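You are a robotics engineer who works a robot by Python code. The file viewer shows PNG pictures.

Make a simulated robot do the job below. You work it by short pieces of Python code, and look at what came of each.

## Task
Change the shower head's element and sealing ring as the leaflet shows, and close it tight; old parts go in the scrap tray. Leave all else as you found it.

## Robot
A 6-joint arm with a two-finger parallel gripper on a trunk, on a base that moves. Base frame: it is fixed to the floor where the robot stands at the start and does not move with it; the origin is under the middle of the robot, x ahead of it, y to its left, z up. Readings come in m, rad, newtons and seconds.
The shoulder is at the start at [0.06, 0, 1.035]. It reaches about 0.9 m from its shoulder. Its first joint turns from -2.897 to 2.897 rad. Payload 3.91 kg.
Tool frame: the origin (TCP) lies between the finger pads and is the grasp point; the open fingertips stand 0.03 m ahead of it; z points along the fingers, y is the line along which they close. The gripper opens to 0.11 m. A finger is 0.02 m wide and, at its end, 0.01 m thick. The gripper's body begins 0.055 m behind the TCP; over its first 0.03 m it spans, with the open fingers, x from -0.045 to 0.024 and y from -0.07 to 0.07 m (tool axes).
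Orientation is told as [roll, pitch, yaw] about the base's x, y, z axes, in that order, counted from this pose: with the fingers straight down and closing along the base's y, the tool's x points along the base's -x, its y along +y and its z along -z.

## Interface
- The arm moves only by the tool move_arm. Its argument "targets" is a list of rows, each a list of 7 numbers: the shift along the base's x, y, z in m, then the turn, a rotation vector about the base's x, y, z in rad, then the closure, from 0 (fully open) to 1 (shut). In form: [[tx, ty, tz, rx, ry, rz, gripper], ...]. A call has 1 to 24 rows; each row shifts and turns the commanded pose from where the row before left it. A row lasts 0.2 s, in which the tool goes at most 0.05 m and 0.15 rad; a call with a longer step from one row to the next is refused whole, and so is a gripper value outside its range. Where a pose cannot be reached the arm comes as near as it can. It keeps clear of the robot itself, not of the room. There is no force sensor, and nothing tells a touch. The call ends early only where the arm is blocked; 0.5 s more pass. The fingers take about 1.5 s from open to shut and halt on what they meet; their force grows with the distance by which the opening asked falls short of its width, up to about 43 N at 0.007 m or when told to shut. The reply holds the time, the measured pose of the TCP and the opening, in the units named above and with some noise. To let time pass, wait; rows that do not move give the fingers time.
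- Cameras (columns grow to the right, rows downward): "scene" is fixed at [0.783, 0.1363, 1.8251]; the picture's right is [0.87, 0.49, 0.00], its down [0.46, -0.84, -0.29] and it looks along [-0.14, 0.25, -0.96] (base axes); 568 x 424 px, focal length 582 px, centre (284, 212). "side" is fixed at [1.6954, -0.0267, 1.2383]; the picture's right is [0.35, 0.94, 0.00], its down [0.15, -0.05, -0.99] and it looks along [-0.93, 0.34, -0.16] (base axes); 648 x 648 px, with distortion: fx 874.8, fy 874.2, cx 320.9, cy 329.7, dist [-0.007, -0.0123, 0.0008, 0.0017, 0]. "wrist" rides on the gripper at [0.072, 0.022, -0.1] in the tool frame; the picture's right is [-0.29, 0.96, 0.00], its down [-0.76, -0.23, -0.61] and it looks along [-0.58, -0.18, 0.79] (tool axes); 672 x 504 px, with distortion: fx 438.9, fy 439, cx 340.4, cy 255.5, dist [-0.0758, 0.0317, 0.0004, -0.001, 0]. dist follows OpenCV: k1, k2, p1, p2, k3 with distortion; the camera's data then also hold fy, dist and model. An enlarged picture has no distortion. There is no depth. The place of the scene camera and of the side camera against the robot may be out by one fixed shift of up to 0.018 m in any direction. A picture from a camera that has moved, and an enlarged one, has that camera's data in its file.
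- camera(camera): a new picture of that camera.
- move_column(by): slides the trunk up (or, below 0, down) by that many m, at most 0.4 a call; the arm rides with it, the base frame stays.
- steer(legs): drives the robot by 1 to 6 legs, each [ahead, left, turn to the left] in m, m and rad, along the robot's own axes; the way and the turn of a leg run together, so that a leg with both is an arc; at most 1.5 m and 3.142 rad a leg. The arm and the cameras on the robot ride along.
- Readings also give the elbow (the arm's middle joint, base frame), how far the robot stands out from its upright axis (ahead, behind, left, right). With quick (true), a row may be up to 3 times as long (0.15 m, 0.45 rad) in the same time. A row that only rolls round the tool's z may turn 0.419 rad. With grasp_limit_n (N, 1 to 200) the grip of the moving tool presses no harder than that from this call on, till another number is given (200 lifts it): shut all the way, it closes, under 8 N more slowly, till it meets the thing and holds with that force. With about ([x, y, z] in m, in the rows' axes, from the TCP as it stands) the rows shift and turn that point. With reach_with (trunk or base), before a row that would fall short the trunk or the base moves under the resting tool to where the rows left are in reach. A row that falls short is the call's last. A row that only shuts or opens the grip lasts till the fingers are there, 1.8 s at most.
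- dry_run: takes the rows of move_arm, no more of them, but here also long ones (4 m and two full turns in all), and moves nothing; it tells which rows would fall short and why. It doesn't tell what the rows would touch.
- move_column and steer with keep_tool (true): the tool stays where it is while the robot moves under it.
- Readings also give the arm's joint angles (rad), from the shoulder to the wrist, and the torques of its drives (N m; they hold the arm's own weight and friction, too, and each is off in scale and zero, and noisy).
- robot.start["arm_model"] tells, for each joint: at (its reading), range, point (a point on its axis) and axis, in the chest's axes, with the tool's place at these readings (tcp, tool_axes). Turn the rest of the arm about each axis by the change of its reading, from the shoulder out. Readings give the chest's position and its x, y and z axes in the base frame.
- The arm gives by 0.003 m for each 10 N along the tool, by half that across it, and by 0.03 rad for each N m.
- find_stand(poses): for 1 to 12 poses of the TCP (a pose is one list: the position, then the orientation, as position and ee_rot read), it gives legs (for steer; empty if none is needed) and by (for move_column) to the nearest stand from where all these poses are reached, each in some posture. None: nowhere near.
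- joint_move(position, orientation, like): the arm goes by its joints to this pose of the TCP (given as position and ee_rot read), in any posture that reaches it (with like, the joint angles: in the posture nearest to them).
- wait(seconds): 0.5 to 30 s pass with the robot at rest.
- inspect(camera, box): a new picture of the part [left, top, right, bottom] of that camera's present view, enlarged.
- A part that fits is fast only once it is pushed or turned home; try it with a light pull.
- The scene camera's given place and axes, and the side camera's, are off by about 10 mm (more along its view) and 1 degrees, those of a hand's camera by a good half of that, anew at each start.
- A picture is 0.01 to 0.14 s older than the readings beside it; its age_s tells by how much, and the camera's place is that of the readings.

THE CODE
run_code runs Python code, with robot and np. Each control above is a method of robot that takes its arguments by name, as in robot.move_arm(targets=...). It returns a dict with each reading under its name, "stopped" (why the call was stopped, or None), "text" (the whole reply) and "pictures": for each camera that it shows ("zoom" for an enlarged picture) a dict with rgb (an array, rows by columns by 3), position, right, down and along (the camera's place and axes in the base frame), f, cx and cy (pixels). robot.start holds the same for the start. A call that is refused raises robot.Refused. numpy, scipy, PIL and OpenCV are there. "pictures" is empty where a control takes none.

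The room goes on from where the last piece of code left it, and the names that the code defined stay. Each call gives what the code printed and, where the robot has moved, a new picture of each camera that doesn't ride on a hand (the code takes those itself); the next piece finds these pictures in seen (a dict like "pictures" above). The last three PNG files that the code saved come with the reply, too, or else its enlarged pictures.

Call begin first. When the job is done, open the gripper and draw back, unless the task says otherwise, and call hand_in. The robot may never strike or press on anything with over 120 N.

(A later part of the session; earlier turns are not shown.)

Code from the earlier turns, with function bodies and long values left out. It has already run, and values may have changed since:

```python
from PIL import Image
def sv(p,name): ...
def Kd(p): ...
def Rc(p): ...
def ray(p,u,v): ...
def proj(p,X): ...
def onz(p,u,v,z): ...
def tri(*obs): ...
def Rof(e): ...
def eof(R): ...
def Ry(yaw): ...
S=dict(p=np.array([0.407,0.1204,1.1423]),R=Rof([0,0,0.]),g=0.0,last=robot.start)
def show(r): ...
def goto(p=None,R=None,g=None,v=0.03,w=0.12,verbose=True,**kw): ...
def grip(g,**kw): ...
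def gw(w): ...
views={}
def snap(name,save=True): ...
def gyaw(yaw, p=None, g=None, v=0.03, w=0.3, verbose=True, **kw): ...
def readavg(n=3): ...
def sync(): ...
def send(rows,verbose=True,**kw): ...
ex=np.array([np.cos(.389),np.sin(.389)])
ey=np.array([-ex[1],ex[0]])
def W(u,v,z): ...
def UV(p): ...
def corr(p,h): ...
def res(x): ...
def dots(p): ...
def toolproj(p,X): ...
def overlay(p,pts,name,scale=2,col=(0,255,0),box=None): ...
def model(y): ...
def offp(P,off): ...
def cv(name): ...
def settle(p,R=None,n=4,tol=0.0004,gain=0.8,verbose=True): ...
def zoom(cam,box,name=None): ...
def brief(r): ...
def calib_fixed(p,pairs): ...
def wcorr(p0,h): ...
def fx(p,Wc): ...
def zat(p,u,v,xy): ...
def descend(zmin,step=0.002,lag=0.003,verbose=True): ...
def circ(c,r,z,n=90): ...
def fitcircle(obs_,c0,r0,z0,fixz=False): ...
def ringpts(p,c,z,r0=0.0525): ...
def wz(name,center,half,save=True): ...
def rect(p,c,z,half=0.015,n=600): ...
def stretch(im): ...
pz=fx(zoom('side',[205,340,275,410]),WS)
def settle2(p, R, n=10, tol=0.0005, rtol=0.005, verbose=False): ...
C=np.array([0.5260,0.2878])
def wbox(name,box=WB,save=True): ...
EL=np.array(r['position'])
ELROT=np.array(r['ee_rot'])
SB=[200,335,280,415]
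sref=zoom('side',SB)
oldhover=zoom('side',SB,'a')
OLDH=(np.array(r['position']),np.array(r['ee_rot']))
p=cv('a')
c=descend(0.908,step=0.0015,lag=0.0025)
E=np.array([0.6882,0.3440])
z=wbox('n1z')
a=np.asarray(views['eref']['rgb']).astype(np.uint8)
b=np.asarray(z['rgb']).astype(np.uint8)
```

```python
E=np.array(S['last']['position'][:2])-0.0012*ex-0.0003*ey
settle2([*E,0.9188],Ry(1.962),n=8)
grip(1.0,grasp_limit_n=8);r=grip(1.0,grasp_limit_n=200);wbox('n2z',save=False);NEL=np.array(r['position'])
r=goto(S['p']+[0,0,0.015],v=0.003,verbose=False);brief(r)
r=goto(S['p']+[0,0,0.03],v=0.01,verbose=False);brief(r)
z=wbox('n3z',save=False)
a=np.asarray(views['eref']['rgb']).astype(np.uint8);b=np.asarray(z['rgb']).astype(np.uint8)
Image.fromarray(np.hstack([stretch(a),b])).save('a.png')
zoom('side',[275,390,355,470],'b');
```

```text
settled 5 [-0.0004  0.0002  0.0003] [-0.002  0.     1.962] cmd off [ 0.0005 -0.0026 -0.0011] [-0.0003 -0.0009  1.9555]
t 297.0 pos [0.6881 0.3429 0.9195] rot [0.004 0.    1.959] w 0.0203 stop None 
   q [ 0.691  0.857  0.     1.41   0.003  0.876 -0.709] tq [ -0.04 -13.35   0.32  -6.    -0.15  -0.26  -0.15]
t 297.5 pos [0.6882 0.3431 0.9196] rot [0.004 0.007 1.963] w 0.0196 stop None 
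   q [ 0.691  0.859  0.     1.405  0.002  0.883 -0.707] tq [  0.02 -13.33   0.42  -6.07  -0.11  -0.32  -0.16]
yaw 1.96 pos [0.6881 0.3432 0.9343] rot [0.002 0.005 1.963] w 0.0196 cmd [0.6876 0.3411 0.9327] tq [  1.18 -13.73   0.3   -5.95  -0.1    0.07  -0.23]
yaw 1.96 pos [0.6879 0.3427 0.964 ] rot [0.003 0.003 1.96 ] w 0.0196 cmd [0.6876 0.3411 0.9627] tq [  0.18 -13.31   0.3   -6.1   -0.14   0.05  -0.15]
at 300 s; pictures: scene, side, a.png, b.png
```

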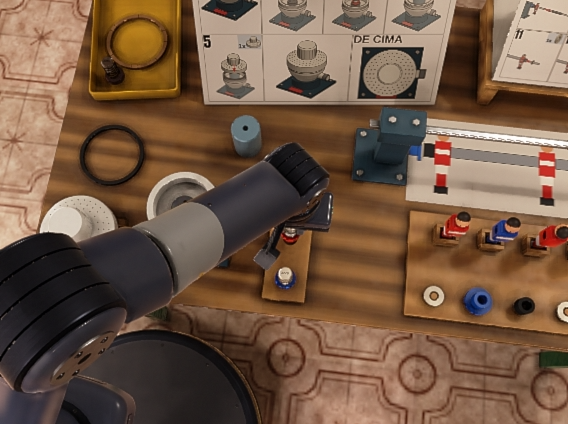

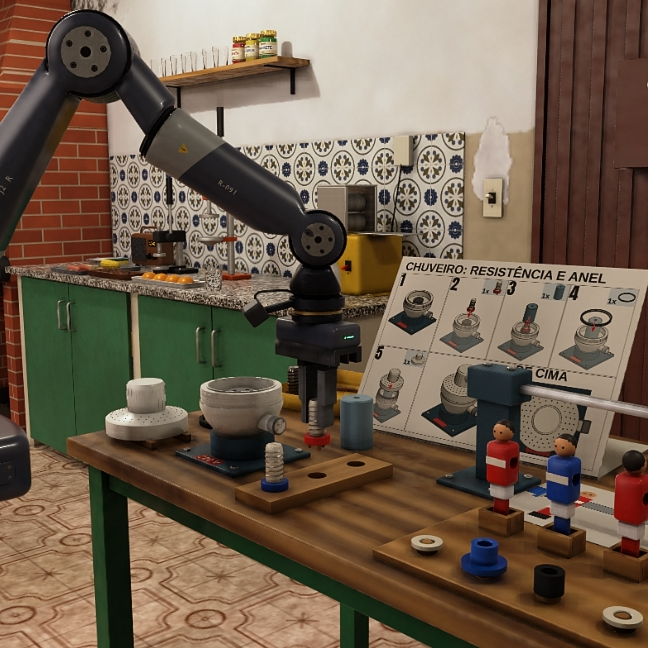

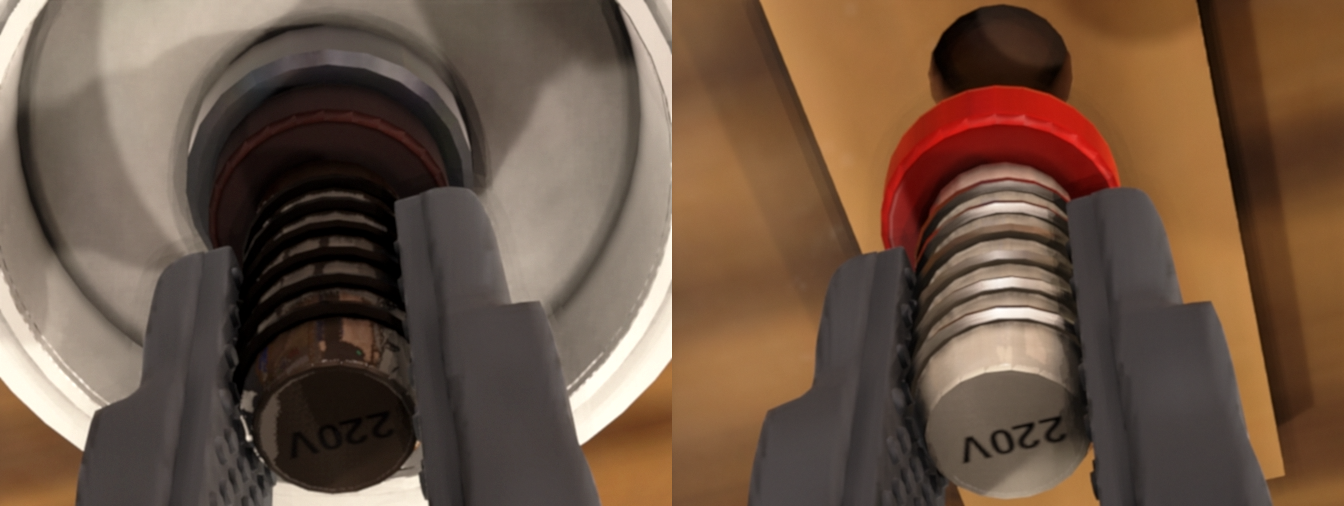

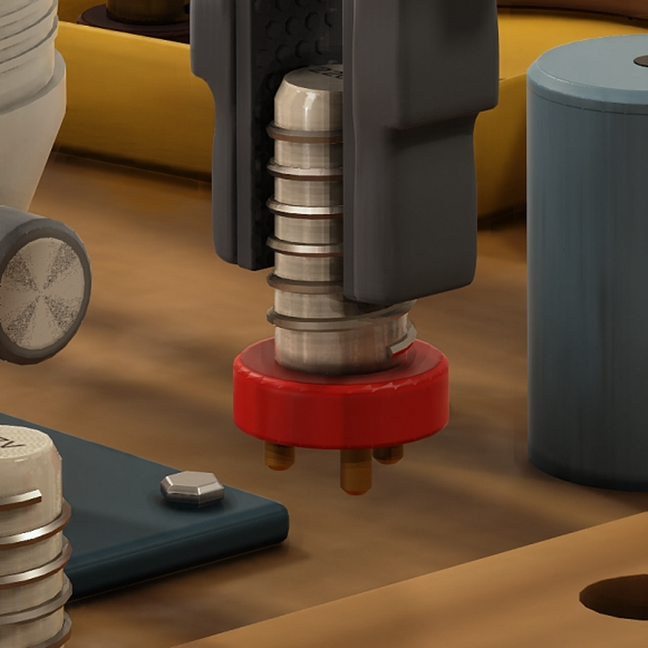

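```python
goto([*S['p'][:2],1.06],verbose=False)
T=EL[:2]-0.0003*ey
goto([*T,1.06],v=0.02,verbose=False)
goto([*T,1.02],v=0.01,verbose=False);settle2([*T,1.02],Rof(ELROT),n=8)
z=zoom('side',SB)
Image.fromarray(np.hstack([oldhover['rgb'],z['rgb']]).astype(np.uint8)).save('a.png');print(OLDH)
wbox('b');
```

```text
settled 1 [ 0.0002 -0.0001  0.0002] [ 0.005 -0.005  1.961] cmd off [-0.0004 -0.0003 -0.0003] [-0.0009 -0.0024  1.9555]
(array([0.5253, 0.2899, 1.0199]), array([ 0.   , -0.001,  1.963]))
at 306 s; pictures: scene, side, a.png, b.png
```

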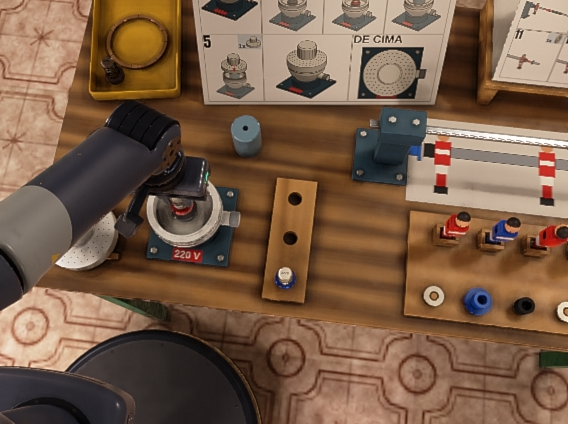

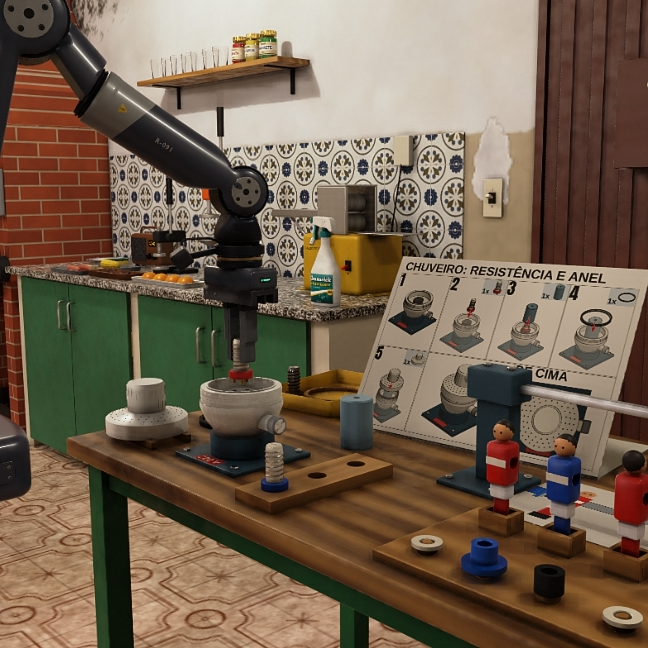

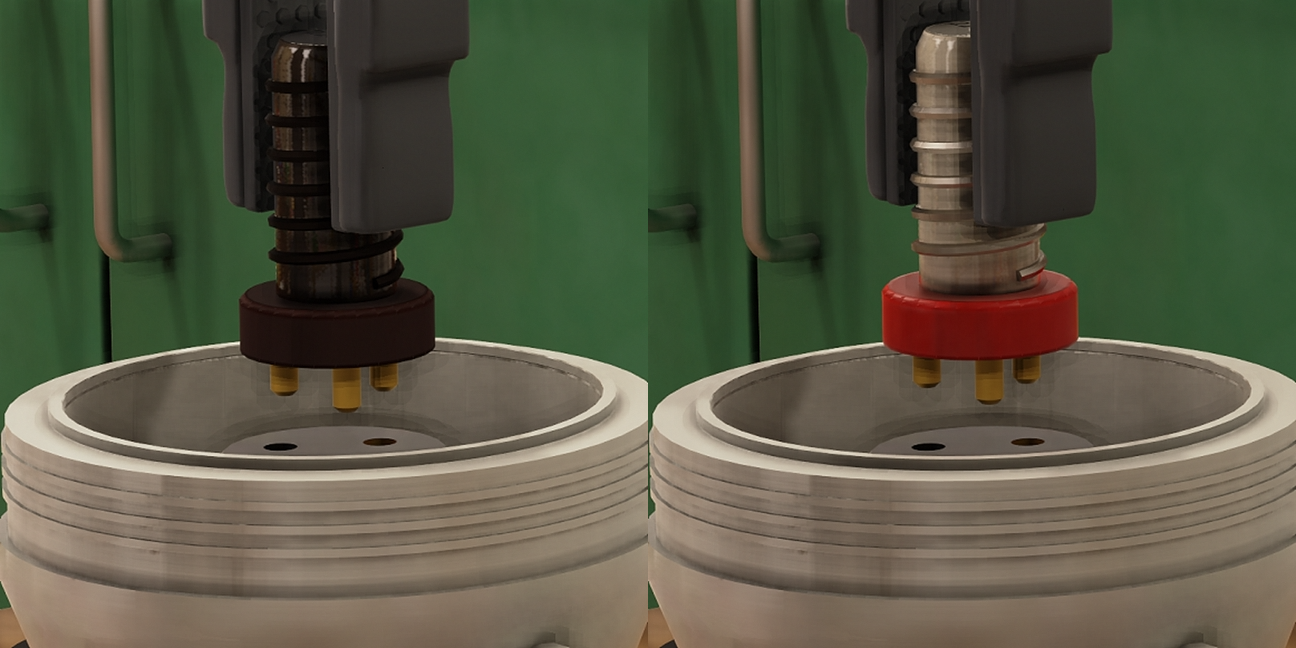

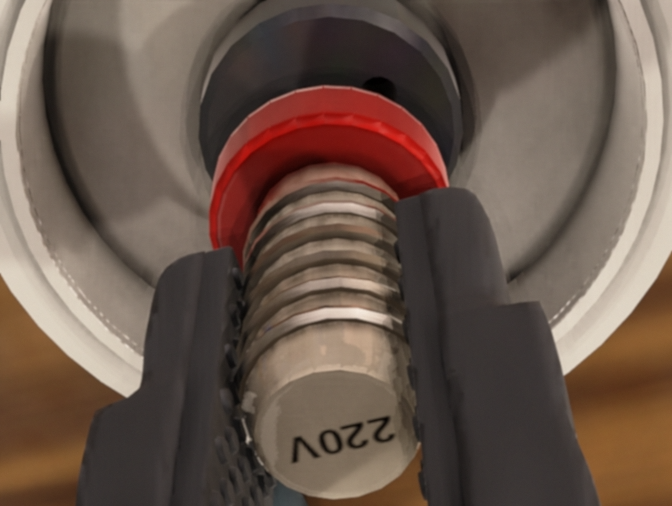

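```python
goto(S['p']+[0,0,-0.009],v=0.003,verbose=False);settle2([*T,1.011],Rof(ELROT),n=8,tol=0.0004)
zoom('side',SB,'a')
c=descend(0.997,step=0.002,lag=0.003);print(c)
z=zoom('side',SB);Image.fromarray(np.hstack([sref['rgb'],z['rgb']]).astype(np.uint8)).save('b.png')
z=wbox('n4z',save=False);Image.fromarray(np.hstack([views['eref']['rgb'],z['rgb']]).astype(np.uint8)).save('c.png')
```

```text
settled 2 [ 0.0004 -0.0001 -0.0001] [ 0.003 -0.007  1.961] cmd off [-0.0005 -0.0008 -0.0011] [-0.0021  0.0006  1.9561]
  z 1.0089 lag -0.0000 [0.5251 0.2885] [ 0.003 -0.007  1.961] [  0.42 -10.6    0.4   -5.93  -0.07  -0.1   -0.16]
  z 1.0087 lag 0.0018 [0.5251 0.2883] [-0.002 -0.005  1.96 ] [ 1.1  -9.82  0.44 -5.05 -0.32 -0.2  -0.18]
  z 1.0086 lag 0.0037 [0.5253 0.2883] [ 0.003 -0.003  1.96 ] [ 2.45 -7.75  0.3  -4.43 -0.49 -0.5  -0.23]
True
at 310 s; pictures: scene, side, a.png, b.png, c.png
```

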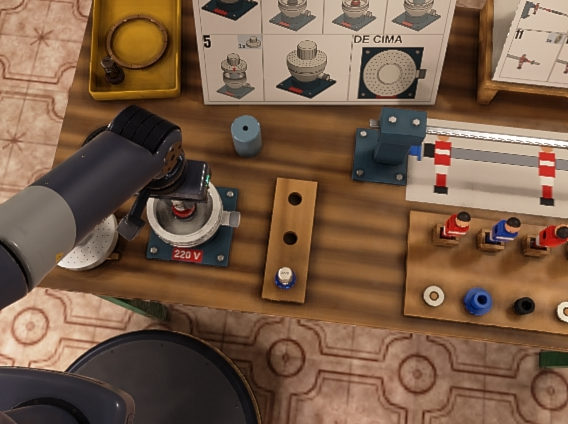

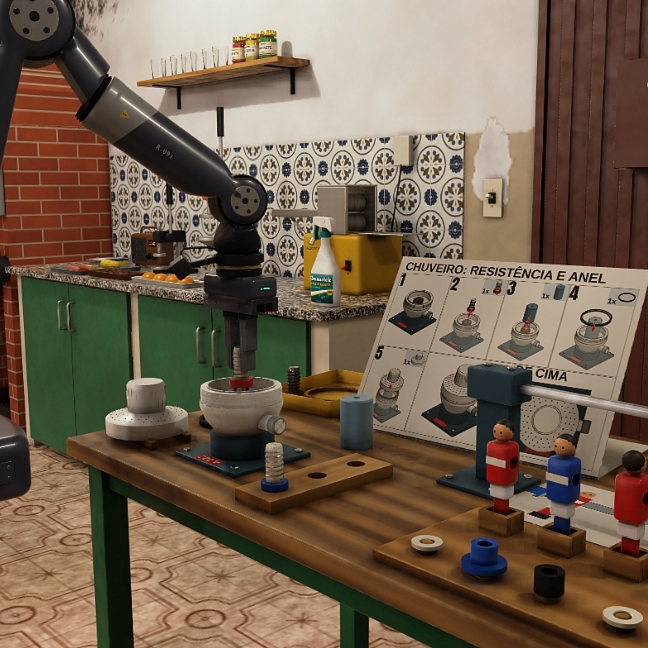

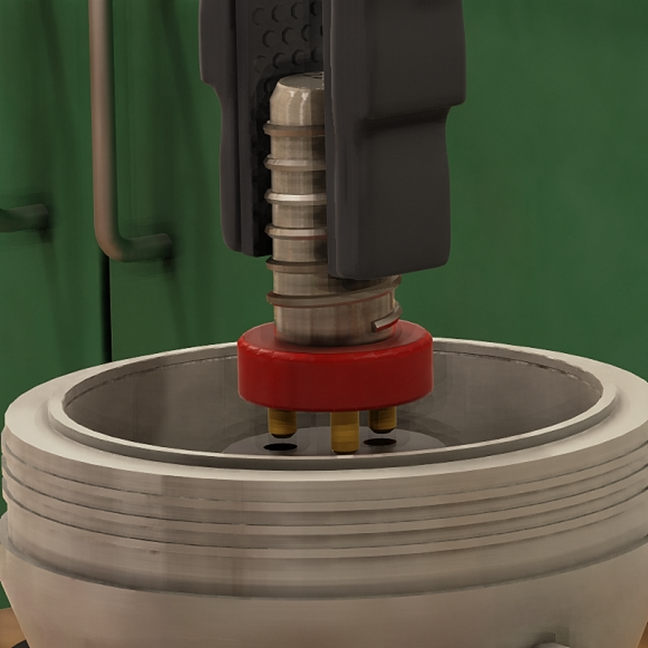

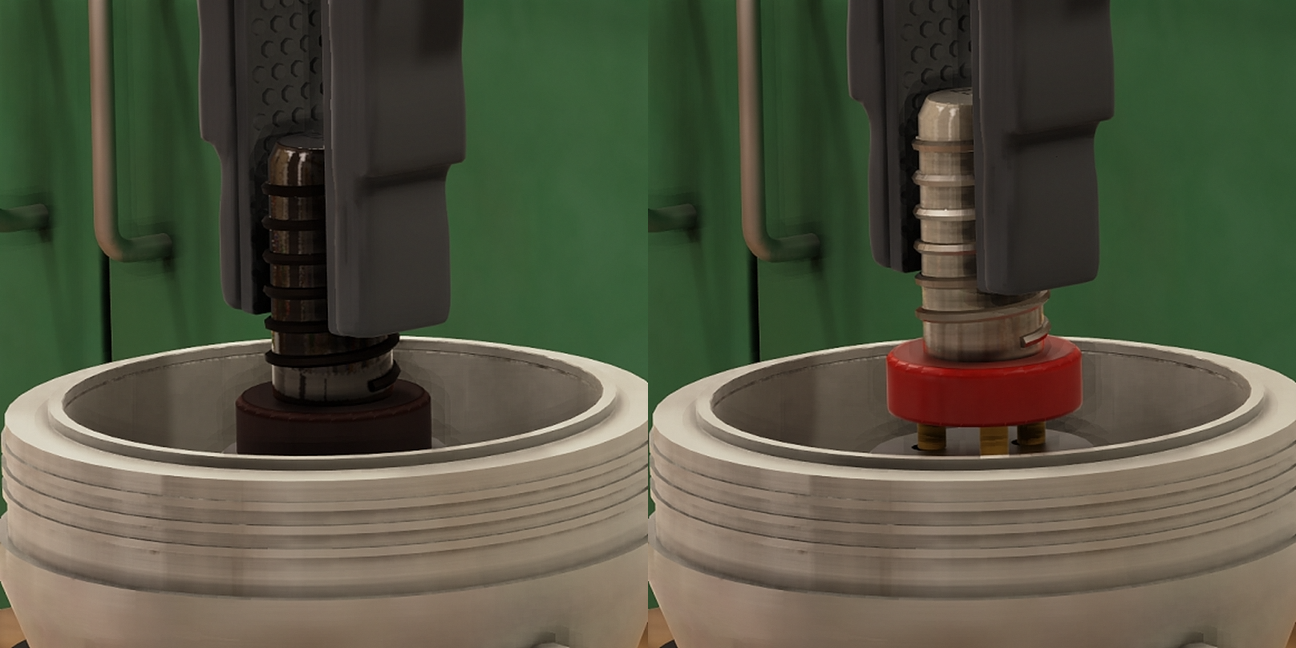

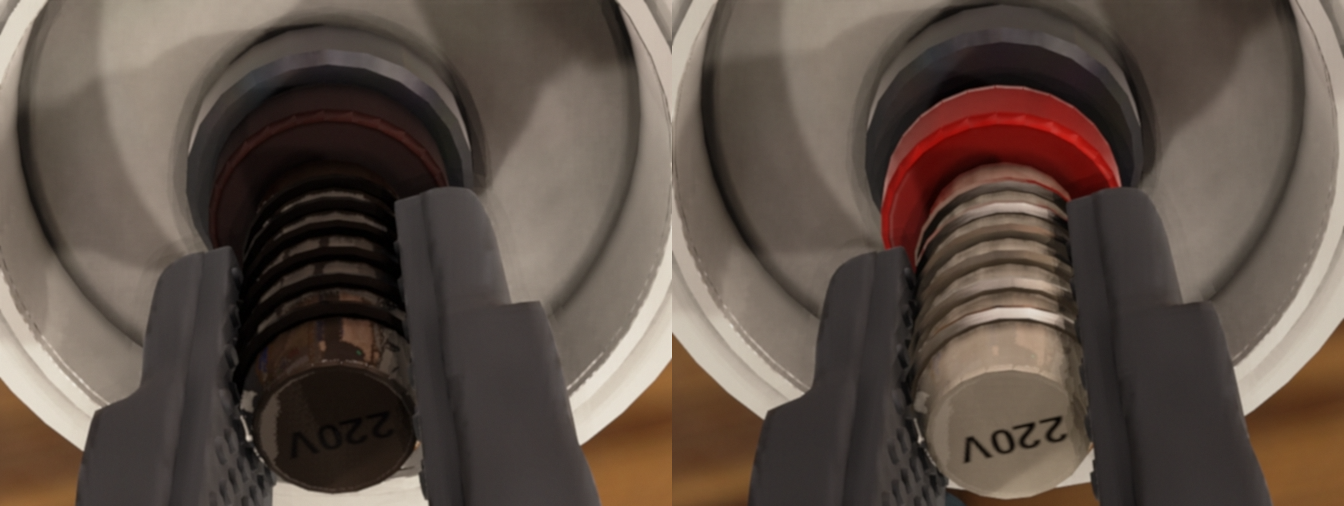

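```python
r=send([[0,0,0.002,0,0,0,1]],verbose=False);brief(r)
r=send([[0.0004,-0.0008,0,0,0,0,1]],verbose=False);brief(r)
zoom('side',[215,370,265,410],'a')
for i in range(3):
    if r['position'][2]<1.0075: break
    r=send([[0,0,-0.0005,0,0,0,1]],verbose=False);brief(r)
zoom('side',[215,370,265,410],'b');
```

```text
yaw 1.96 pos [0.5253 0.2882 1.0086] rot [ 0.003 -0.003  1.96 ] w 0.0196 cmd [0.5261 0.2872 1.0059] tq [ 2.81 -9.35  0.43 -5.   -0.48 -0.25 -0.23]
yaw 1.96 pos [0.5253 0.2882 1.0086] rot [ 0.003 -0.003  1.96 ] w 0.0196 cmd [0.5265 0.2864 1.0059] tq [ 2.41 -8.78  0.33 -4.95 -0.59 -0.35 -0.2 ]
yaw 1.96 pos [0.5269 0.2878 1.0069] rot [ 0.003 -0.006  1.961] w 0.0196 cmd [0.5265 0.2864 1.0054] tq [  2.98 -10.84   0.33  -5.74  -0.6   -0.14  -0.23]
at 311 s; pictures: scene, side, a.png, b.png
```

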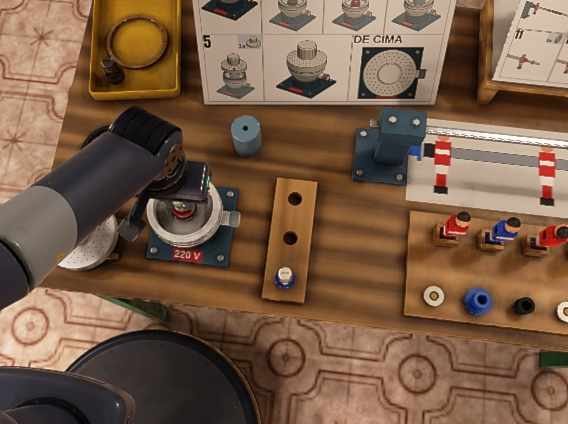

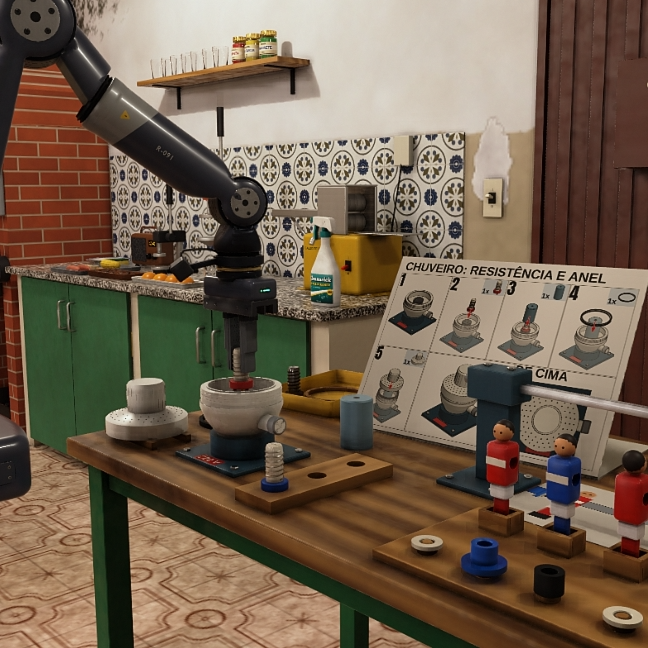

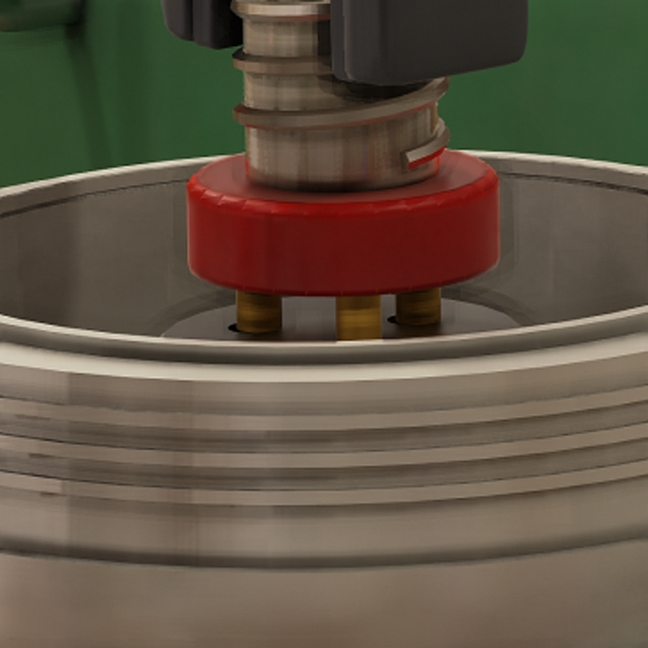

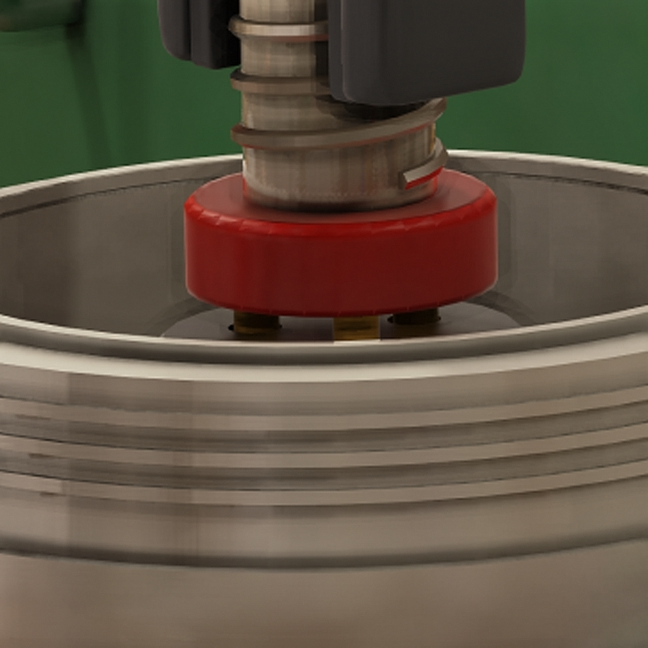

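```python
r=send([[-0.0009,0.0004,-0.001,0,0,0,1]],verbose=False);brief(r)
c=descend(0.996,step=0.0015,lag=0.0065);print(c)
z=zoom('side',SB);Image.fromarray(np.hstack([sref['rgb'],z['rgb']]).astype(np.uint8)).save('b.png')
z=wbox('n4z',save=False);Image.fromarray(np.hstack([views['eref']['rgb'],z['rgb']]).astype(np.uint8)).save('c.png')
```

```text
yaw 1.96 pos [0.5252 0.288  1.0049] rot [-0.001 -0.006  1.959] w 0.0196 cmd [0.5256 0.2868 1.0044] tq [  1.23 -10.41   0.35  -5.43  -0.32  -0.01  -0.19]
  z 1.0042 lag 0.0008 [0.5266 0.2878] [-0.001 -0.006  1.959] [  0.78 -10.2    0.37  -5.27  -0.3    0.18  -0.17]
  z 1.0011 lag -0.0008 [0.5258 0.2881] [-0.001 -0.004  1.959] [  0.15 -10.45   0.23  -6.15  -0.16   0.07  -0.15]
  z 1.0005 lag 0.0001 [0.526  0.2877] [-0.001 -0.004  1.959] [  1.04 -11.03   0.33  -5.93  -0.09  -0.08  -0.22]
  z 1.0005 lag 0.0016 [0.526  0.2877] [-0.001 -0.006  1.959] [ 1.01 -9.14  0.3  -4.84 -0.14  0.04 -0.2 ]
  z 1.0005 lag 0.0031 [0.5259 0.2878] [-0.001 -0.004  1.959] [-0.35 -8.56  0.31 -5.09 -0.05 -0.48 -0.17]
  z 1.0005 lag 0.0046 [0.5259 0.2877] [-0.001 -0.004  1.959] [ 0.27 -7.16  0.4  -4.22 -0.02 -0.66 -0.2 ]
  z 1.0005 lag 0.0061 [0.5259 0.2877] [-0.001 -0.004  1.959] [ 0.24 -5.68  0.36 -3.32  0.02 -0.81 -0.2 ]
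True
at 314 s; pictures: scene, side, b.png, c.png
```

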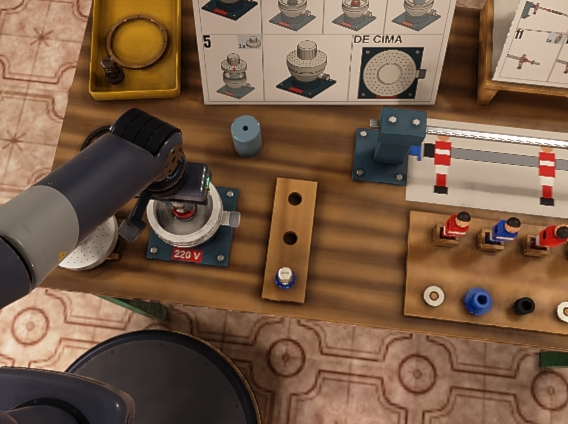

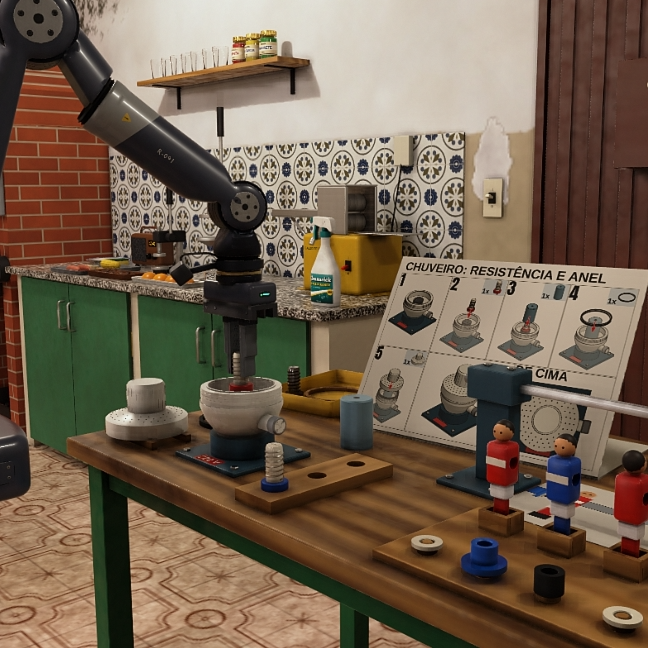

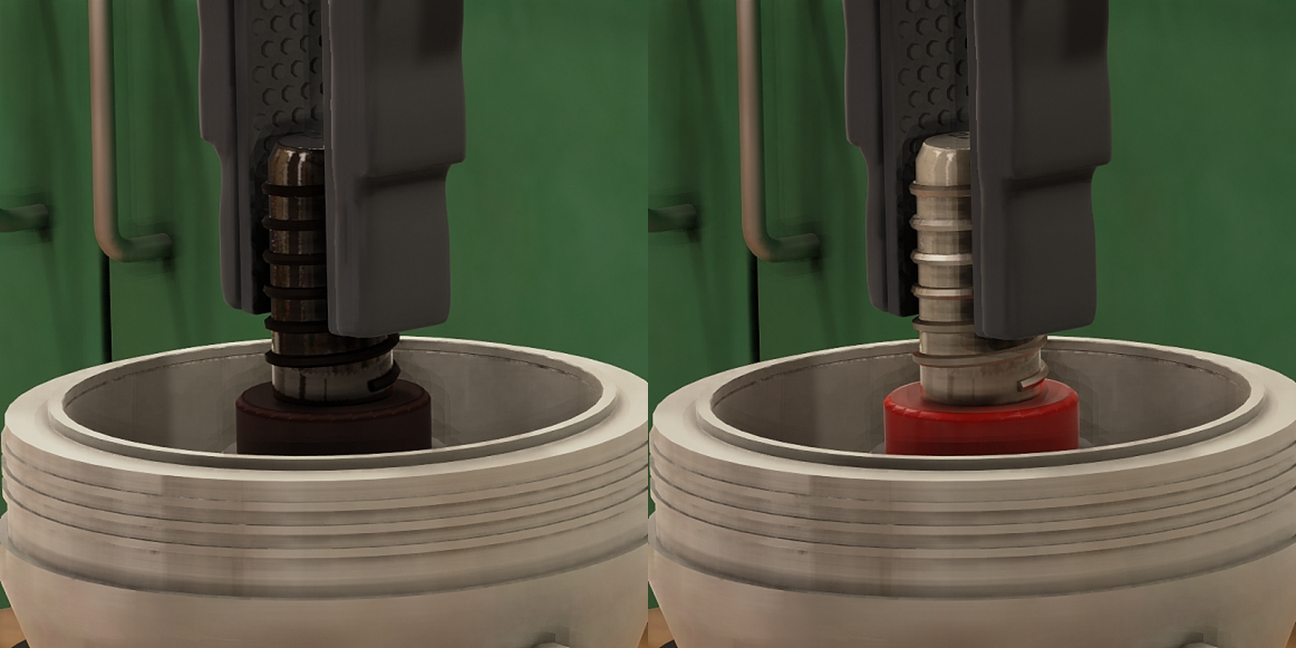

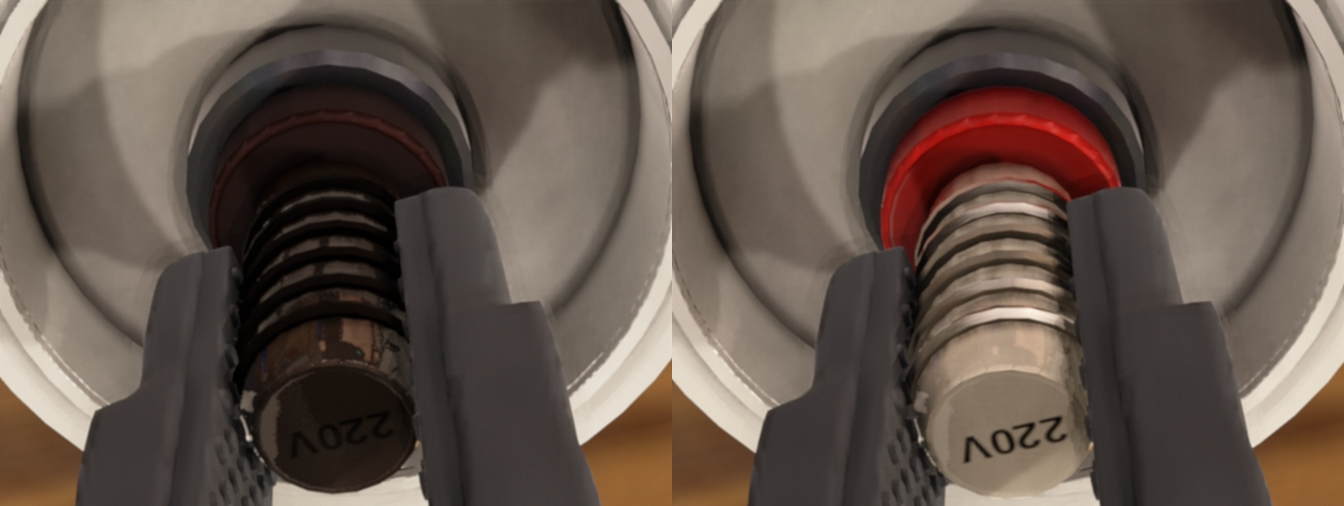

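```python
r=send([[0,0,-0.002,0,0,0,1]],verbose=False);brief(r)
r=goto([*S['p'][:2],0.9985],v=0.003,verbose=False);brief(r)
for i in range(6):
    r=send([[0,0,0.0007,0,0,0,1]],verbose=False);brief(r)
    if r['joint torques'][1]<-12.3 or r['position'][2]>1.0015: break
```

```text
yaw 1.96 pos [0.5259 0.2877 1.0005] rot [-0.001 -0.004  1.959] w 0.0196 cmd [0.5256 0.2868 0.9919] tq [ 0.34 -4.88  0.32 -2.7   0.05 -0.86 -0.21]
yaw 1.96 pos [0.526  0.2877 1.0005] rot [-0.001 -0.006  1.959] w 0.0196 cmd [0.5256 0.2868 0.9985] tq [  0.99 -10.92   0.33  -5.2   -0.18   0.15  -0.2 ]
yaw 1.96 pos [0.526  0.2877 1.0005] rot [-0.002 -0.006  1.961] w 0.0196 cmd [0.5256 0.2868 0.9992] tq [  2.91 -10.93   0.36  -6.45  -0.55   0.18  -0.2 ]
yaw 1.96 pos [0.526  0.2877 1.0005] rot [-0.002 -0.006  1.961] w 0.0196 cmd [0.5256 0.2868 0.9999] tq [  2.29 -10.89   0.36  -5.94  -0.52   0.06  -0.2 ]
yaw 1.96 pos [0.526  0.2877 1.0005] rot [ 0.    -0.005  1.958] w 0.0196 cmd [0.5256 0.2868 1.0006] tq [  0.67 -12.31   0.4   -6.23  -0.28   0.26  -0.18]
at 317 s; pictures: scene, side
```

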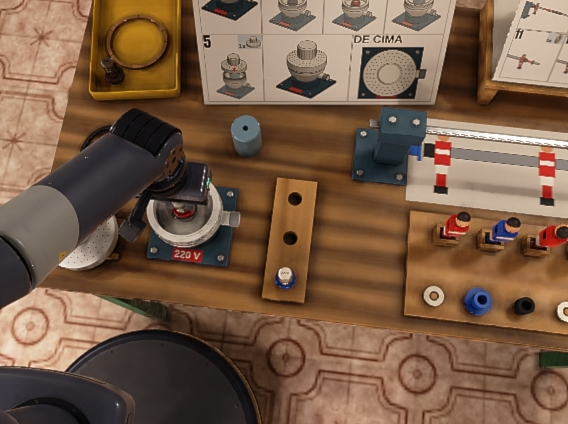

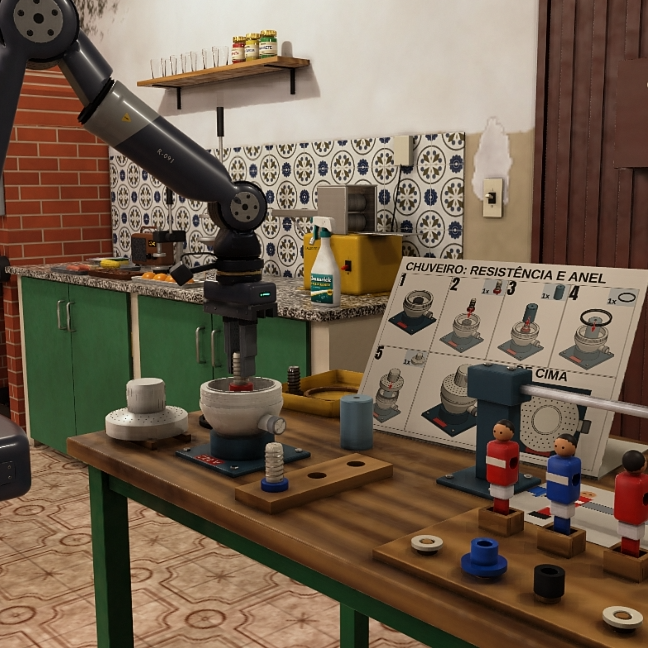

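```python
r=send([[0,0,0.0009,0,0,0,1]],verbose=False);brief(r)
r=goto([*S['p'][:2],0.993],v=0.002,verbose=False);brief(r)
r=goto([*S['p'][:2],0.9985],v=0.003,verbose=False);brief(r)
grip(gw(0.05),verbose=False)
goto(S['p']+[0,0,0.065],v=0.015,verbose=False)
z=zoom('side',[205,340,275,410]);Image.fromarray(np.hstack([pz['rgb'],z['rgb']]).astype(np.uint8)).save('a.png')
wz('b',[*C,0.975],60);
```

```text
yaw 1.96 pos [0.526  0.2877 1.0005] rot [ 0.    -0.005  1.958] w 0.0196 cmd [0.5256 0.2868 1.0015] tq [  0.56 -13.36   0.39  -6.96  -0.34   0.33  -0.15]
yaw 1.96 pos [0.526  0.2877 1.0005] rot [ 0.    -0.005  1.958] w 0.0196 cmd [0.5256 0.2868 0.993 ] tq [ 1.16 -5.89  0.44 -2.85 -0.15 -0.27 -0.22]
yaw 1.96 pos [0.5259 0.2878 1.0005] rot [ 0.    -0.004  1.958] w 0.0196 cmd [0.5256 0.2868 0.9985] tq [  0.47 -10.59   0.41  -5.77   0.08  -0.44  -0.21]
at 321 s; pictures: scene, side, a.png, b.png
```

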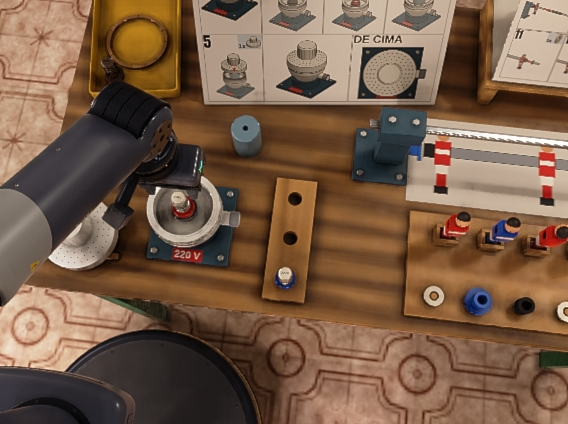

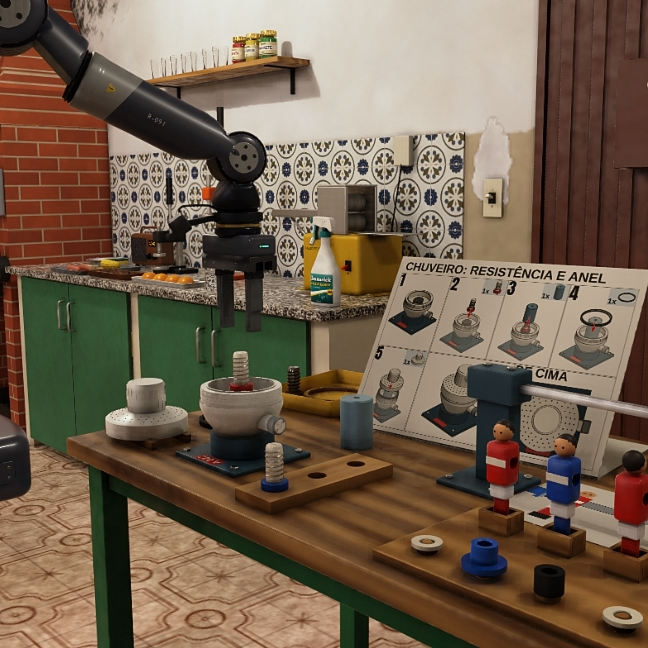

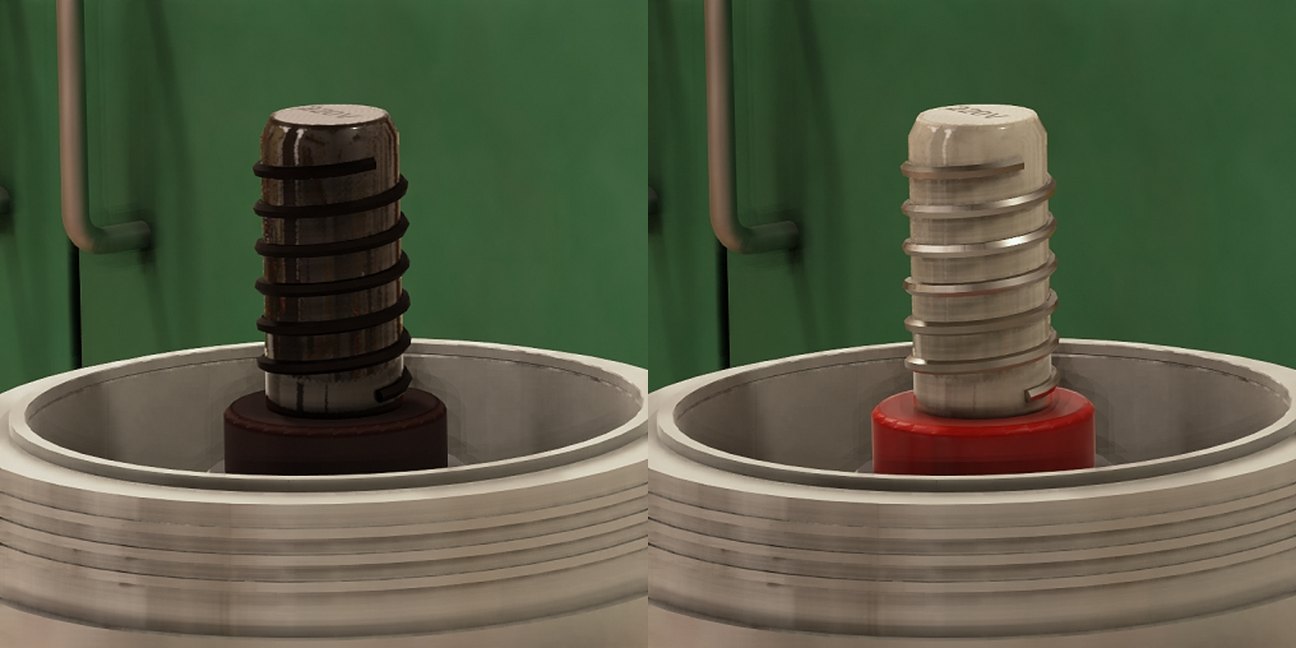

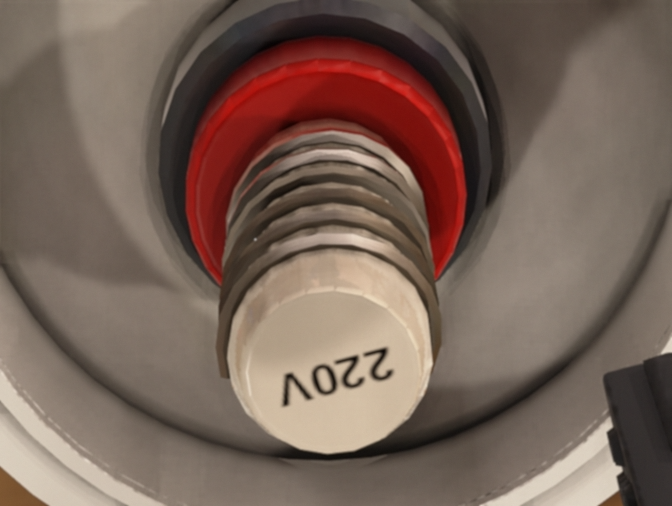

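```python
S['p']+=[0.0004,0.0008,0.0008]
SP=np.array([0.5362,0.4607])
goto([*SP,1.06],Ry(1.962),g=gw(0.075),verbose=False)
goto([*SP,0.97],v=0.02,verbose=False);snap('a')
goto([*SP,0.9196],v=0.012,verbose=False);settle2([*SP,0.9196],Ry(1.962),n=6)
snap('s3',save=False)
def hole(p):
    g=np.asarray(p['rgb']).astype(float).sum(2)[245:297,315:375];m=g<(g.min()+np.median(g))/2;yy,xx=np.nonzero(m);return xx.mean()+315,yy.mean()+245,m.sum()
print(hole(views['s2']),hole(views['s3']))
snap('b');
```

```text
settled 4 [0.0005 0.0002 0.    ] [0.001 0.004 1.962] cmd off [ 0.0004  0.0006 -0.0006] [-0.0018  0.0018  1.956 ]
(np.float64(345.2225656877898), np.float64(270.323029366306), np.int64(647)) (np.float64(345.3542600896861), np.float64(267.04484304932737), np.int64(669))
at 328 s; pictures: scene, side, a.png, b.png
```

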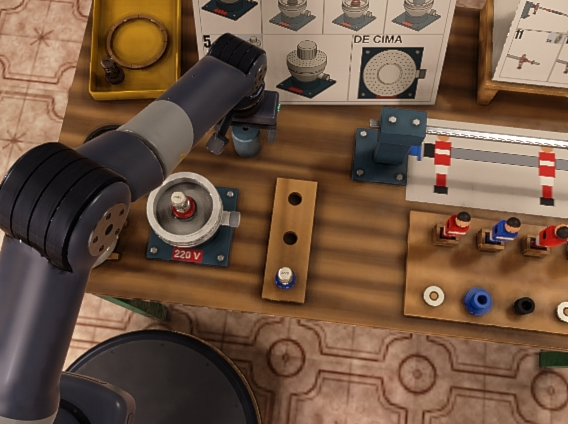

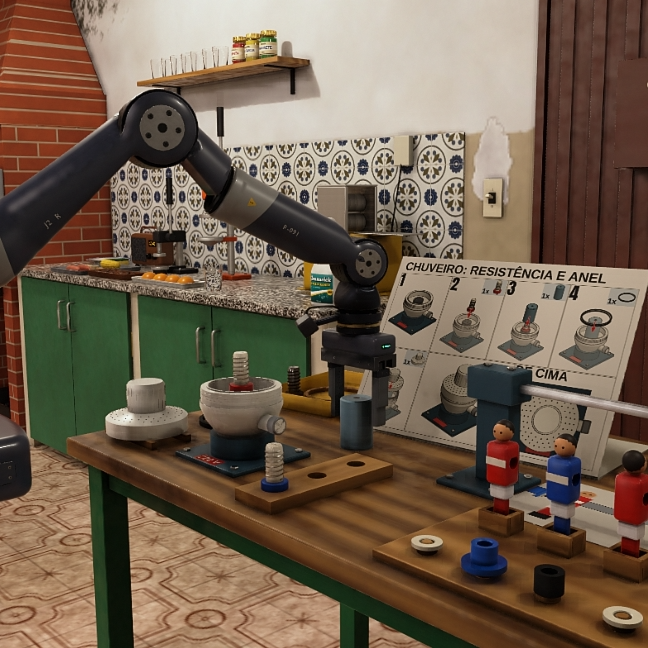

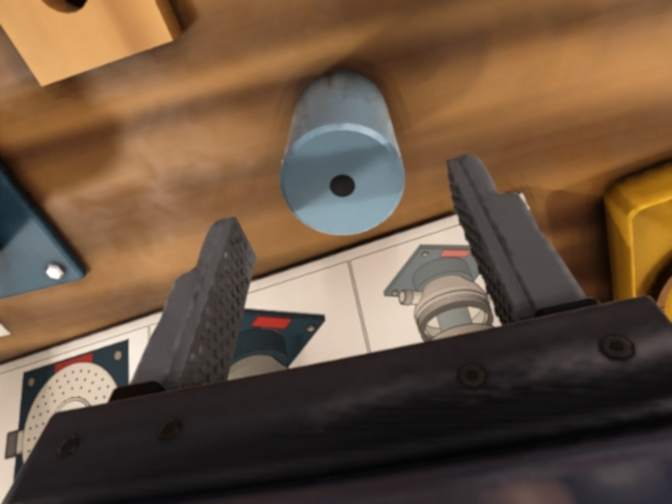

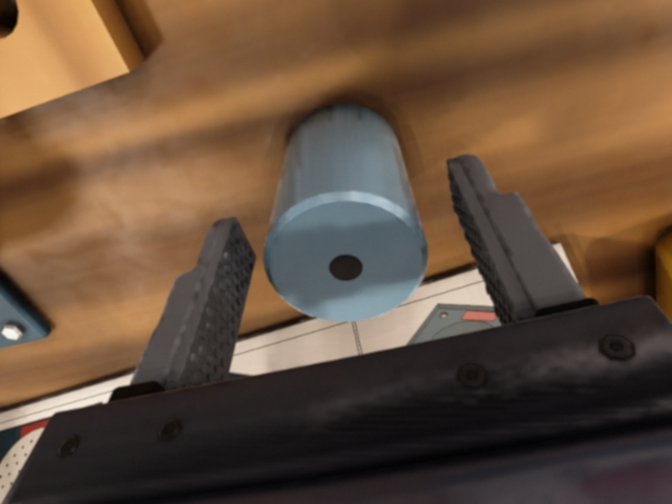

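```python
SP=np.array(S['last']['position'][:2])-0.001*ey
settle2([*SP,0.9196],Ry(1.962),n=6)
grip(1.0,grasp_limit_n=8,verbose=False);grip(1.0,grasp_limit_n=30)
goto(S['p']+[0,0,0.02],v=0.005,verbose=False)
goto([*S['p'][:2],1.10],v=0.025,verbose=False)
snap('s4',save=False);h2=hole(views['s2']);h4=hole(views['s4']);print(h2,h4)
TS=np.array([0.5258,0.2877])-ey*(h4[1]-h2[1])*0.00033
goto([*TS,1.10],v=0.02,verbose=False)
goto([*TS,1.08],v=0.01,verbose=False);settle2([*TS,1.08],Ry(1.962),n=6)
zoom('side',[185,290,295,400],'a');snap('b');
```

```text
settled 5 [-0.0006  0.0012  0.0002] [ 0.001 -0.002  1.96 ] cmd off [-0.      0.0004 -0.0008] [-0.0042  0.0024  1.9578]
t 333.3 pos [0.5361 0.4611 0.9201] rot [-0.003  0.003  1.961] w 0.0484 stop None 
   q [ 0.377  1.059  0.     0.99  -0.005  1.094 -0.393] tq [ -0.13 -15.5    0.38  -5.69   0.05   0.1   -0.19]
(np.float64(345.2225656877898), np.float64(270.323029366306), np.int64(647)) (np.float64(344.39880059970017), np.float64(268.76011994003), np.int64(667))
settled 4 [-0.     -0.0005  0.    ] [-0.002 -0.004  1.962] cmd off [ 0.0011 -0.0008  0.0002] [-0.0006 -0.0012  1.959 ]
at 342 s; pictures: scene, side, a.png, b.png
```

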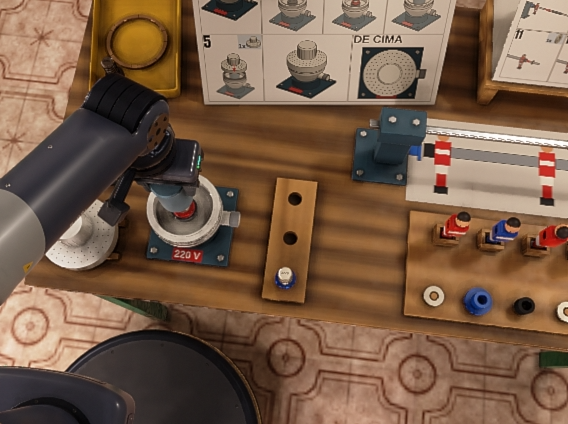

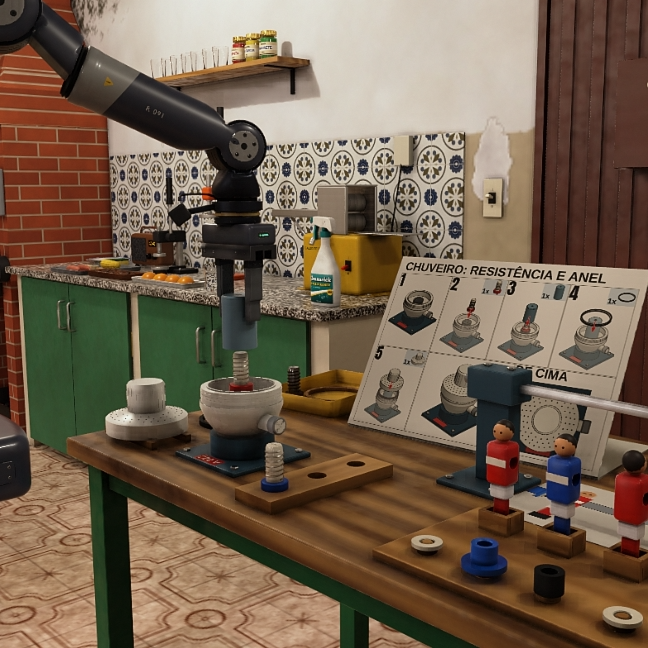

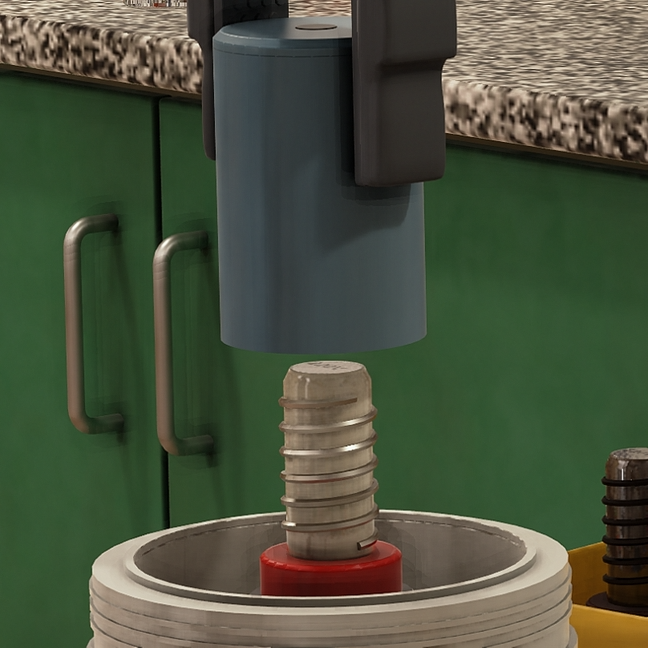

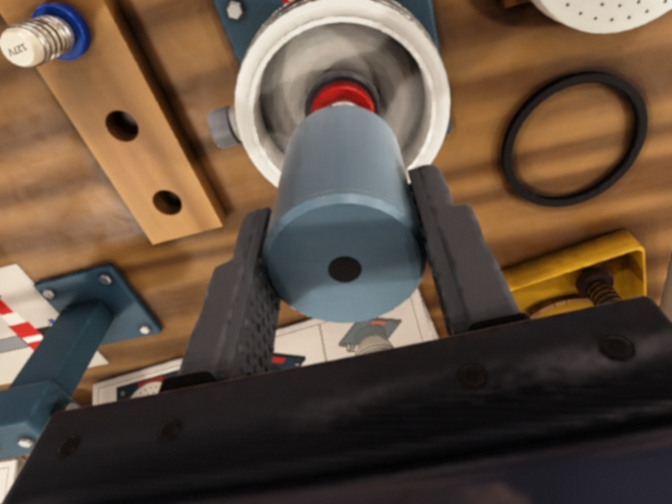

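```python
goto(S['p']+[0,0.0005,-0.052],v=0.006,verbose=False);settle2([*(TS+[0,0.0002]),1.028],Ry(1.962),n=6)
zoom('side',SB,'a')
c=descend(1.0,step=0.002,lag=0.0035);print(c)
zoom('side',[175,330,285,440],'b');snap('c');
```

```text
settled 5 [ 0.0009  0.0005 -0.0005] [-0.002  0.     1.961] cmd off [-0.0003 -0.0012 -0.0005] [0.0006 0.0015 1.9593]
  z 1.0259 lag 0.0004 [0.5243 0.2883] [-0.002  0.     1.961] [  0.77 -10.18   0.46  -6.04  -0.06  -0.09  -0.21]
  z 1.0227 lag -0.0008 [0.525  0.2887] [0.    0.    1.961] [  0.17 -10.34   0.33  -6.35  -0.11  -0.06  -0.16]
  z 1.0212 lag -0.0003 [0.5244 0.288 ] [0.    0.    1.961] [  0.94 -10.32   0.4   -5.89  -0.09  -0.15  -0.19]
  z 1.0179 lag -0.0016 [0.5243 0.2865] [0.    0.    1.961] [  0.48 -10.47   0.4   -6.4   -0.05   0.05  -0.16]
  z 1.0174 lag -0.0001 [0.5243 0.2868] [-0.002  0.     1.961] [  1.13 -10.81   0.41  -5.8   -0.04  -0.08  -0.21]
  z 1.0153 lag -0.0002 [0.5244 0.2877] [-0.002  0.     1.961] [  1.04 -10.3    0.32  -5.74  -0.07  -0.11  -0.24]
  z 1.0124 lag -0.0011 [0.5255 0.2867] [-0.002  0.     1.961] [  0.85 -10.38   0.36  -5.93  -0.05  -0.02  -0.21]
  z 1.0112 lag -0.0003 [0.5252 0.2887] [0.    0.    1.961] [  0.64 -10.54   0.39  -5.75  -0.1   -0.1   -0.19]
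  z 1.0083 lag -0.0012 [0.5236 0.288 ] [0.    0.    1.961] [  1.14 -10.59   0.4   -6.24  -0.04  -0.03  -0.23]
  z 1.0069 lag -0.0006 [0.5247 0.2883] [-0.002  0.     1.961] [  0.82 -10.5    0.33  -5.83  -0.09  -0.1   -0.2 ]
  z 1.0048 lag -0.0007 [0.5257 0.2879] [-0.002  0.     1.961] [  0.68 -10.11   0.32  -5.27  -0.22   0.28  -0.16]
  z 1.0048 lag 0.0013 [0.5256 0.2881] [-0.002 -0.001  1.961] [-0.23 -8.98  0.45 -5.16 -0.05 -0.31 -0.14]
  z 1.0048 lag 0.0033 [0.5256 0.288 ] [-0.003 -0.001  1.961] [-0.76 -8.1   0.46 -2.77  0.33  0.34 -0.24]
True
at 354 s; pictures: scene, side, a.png, b.png, c.png
```

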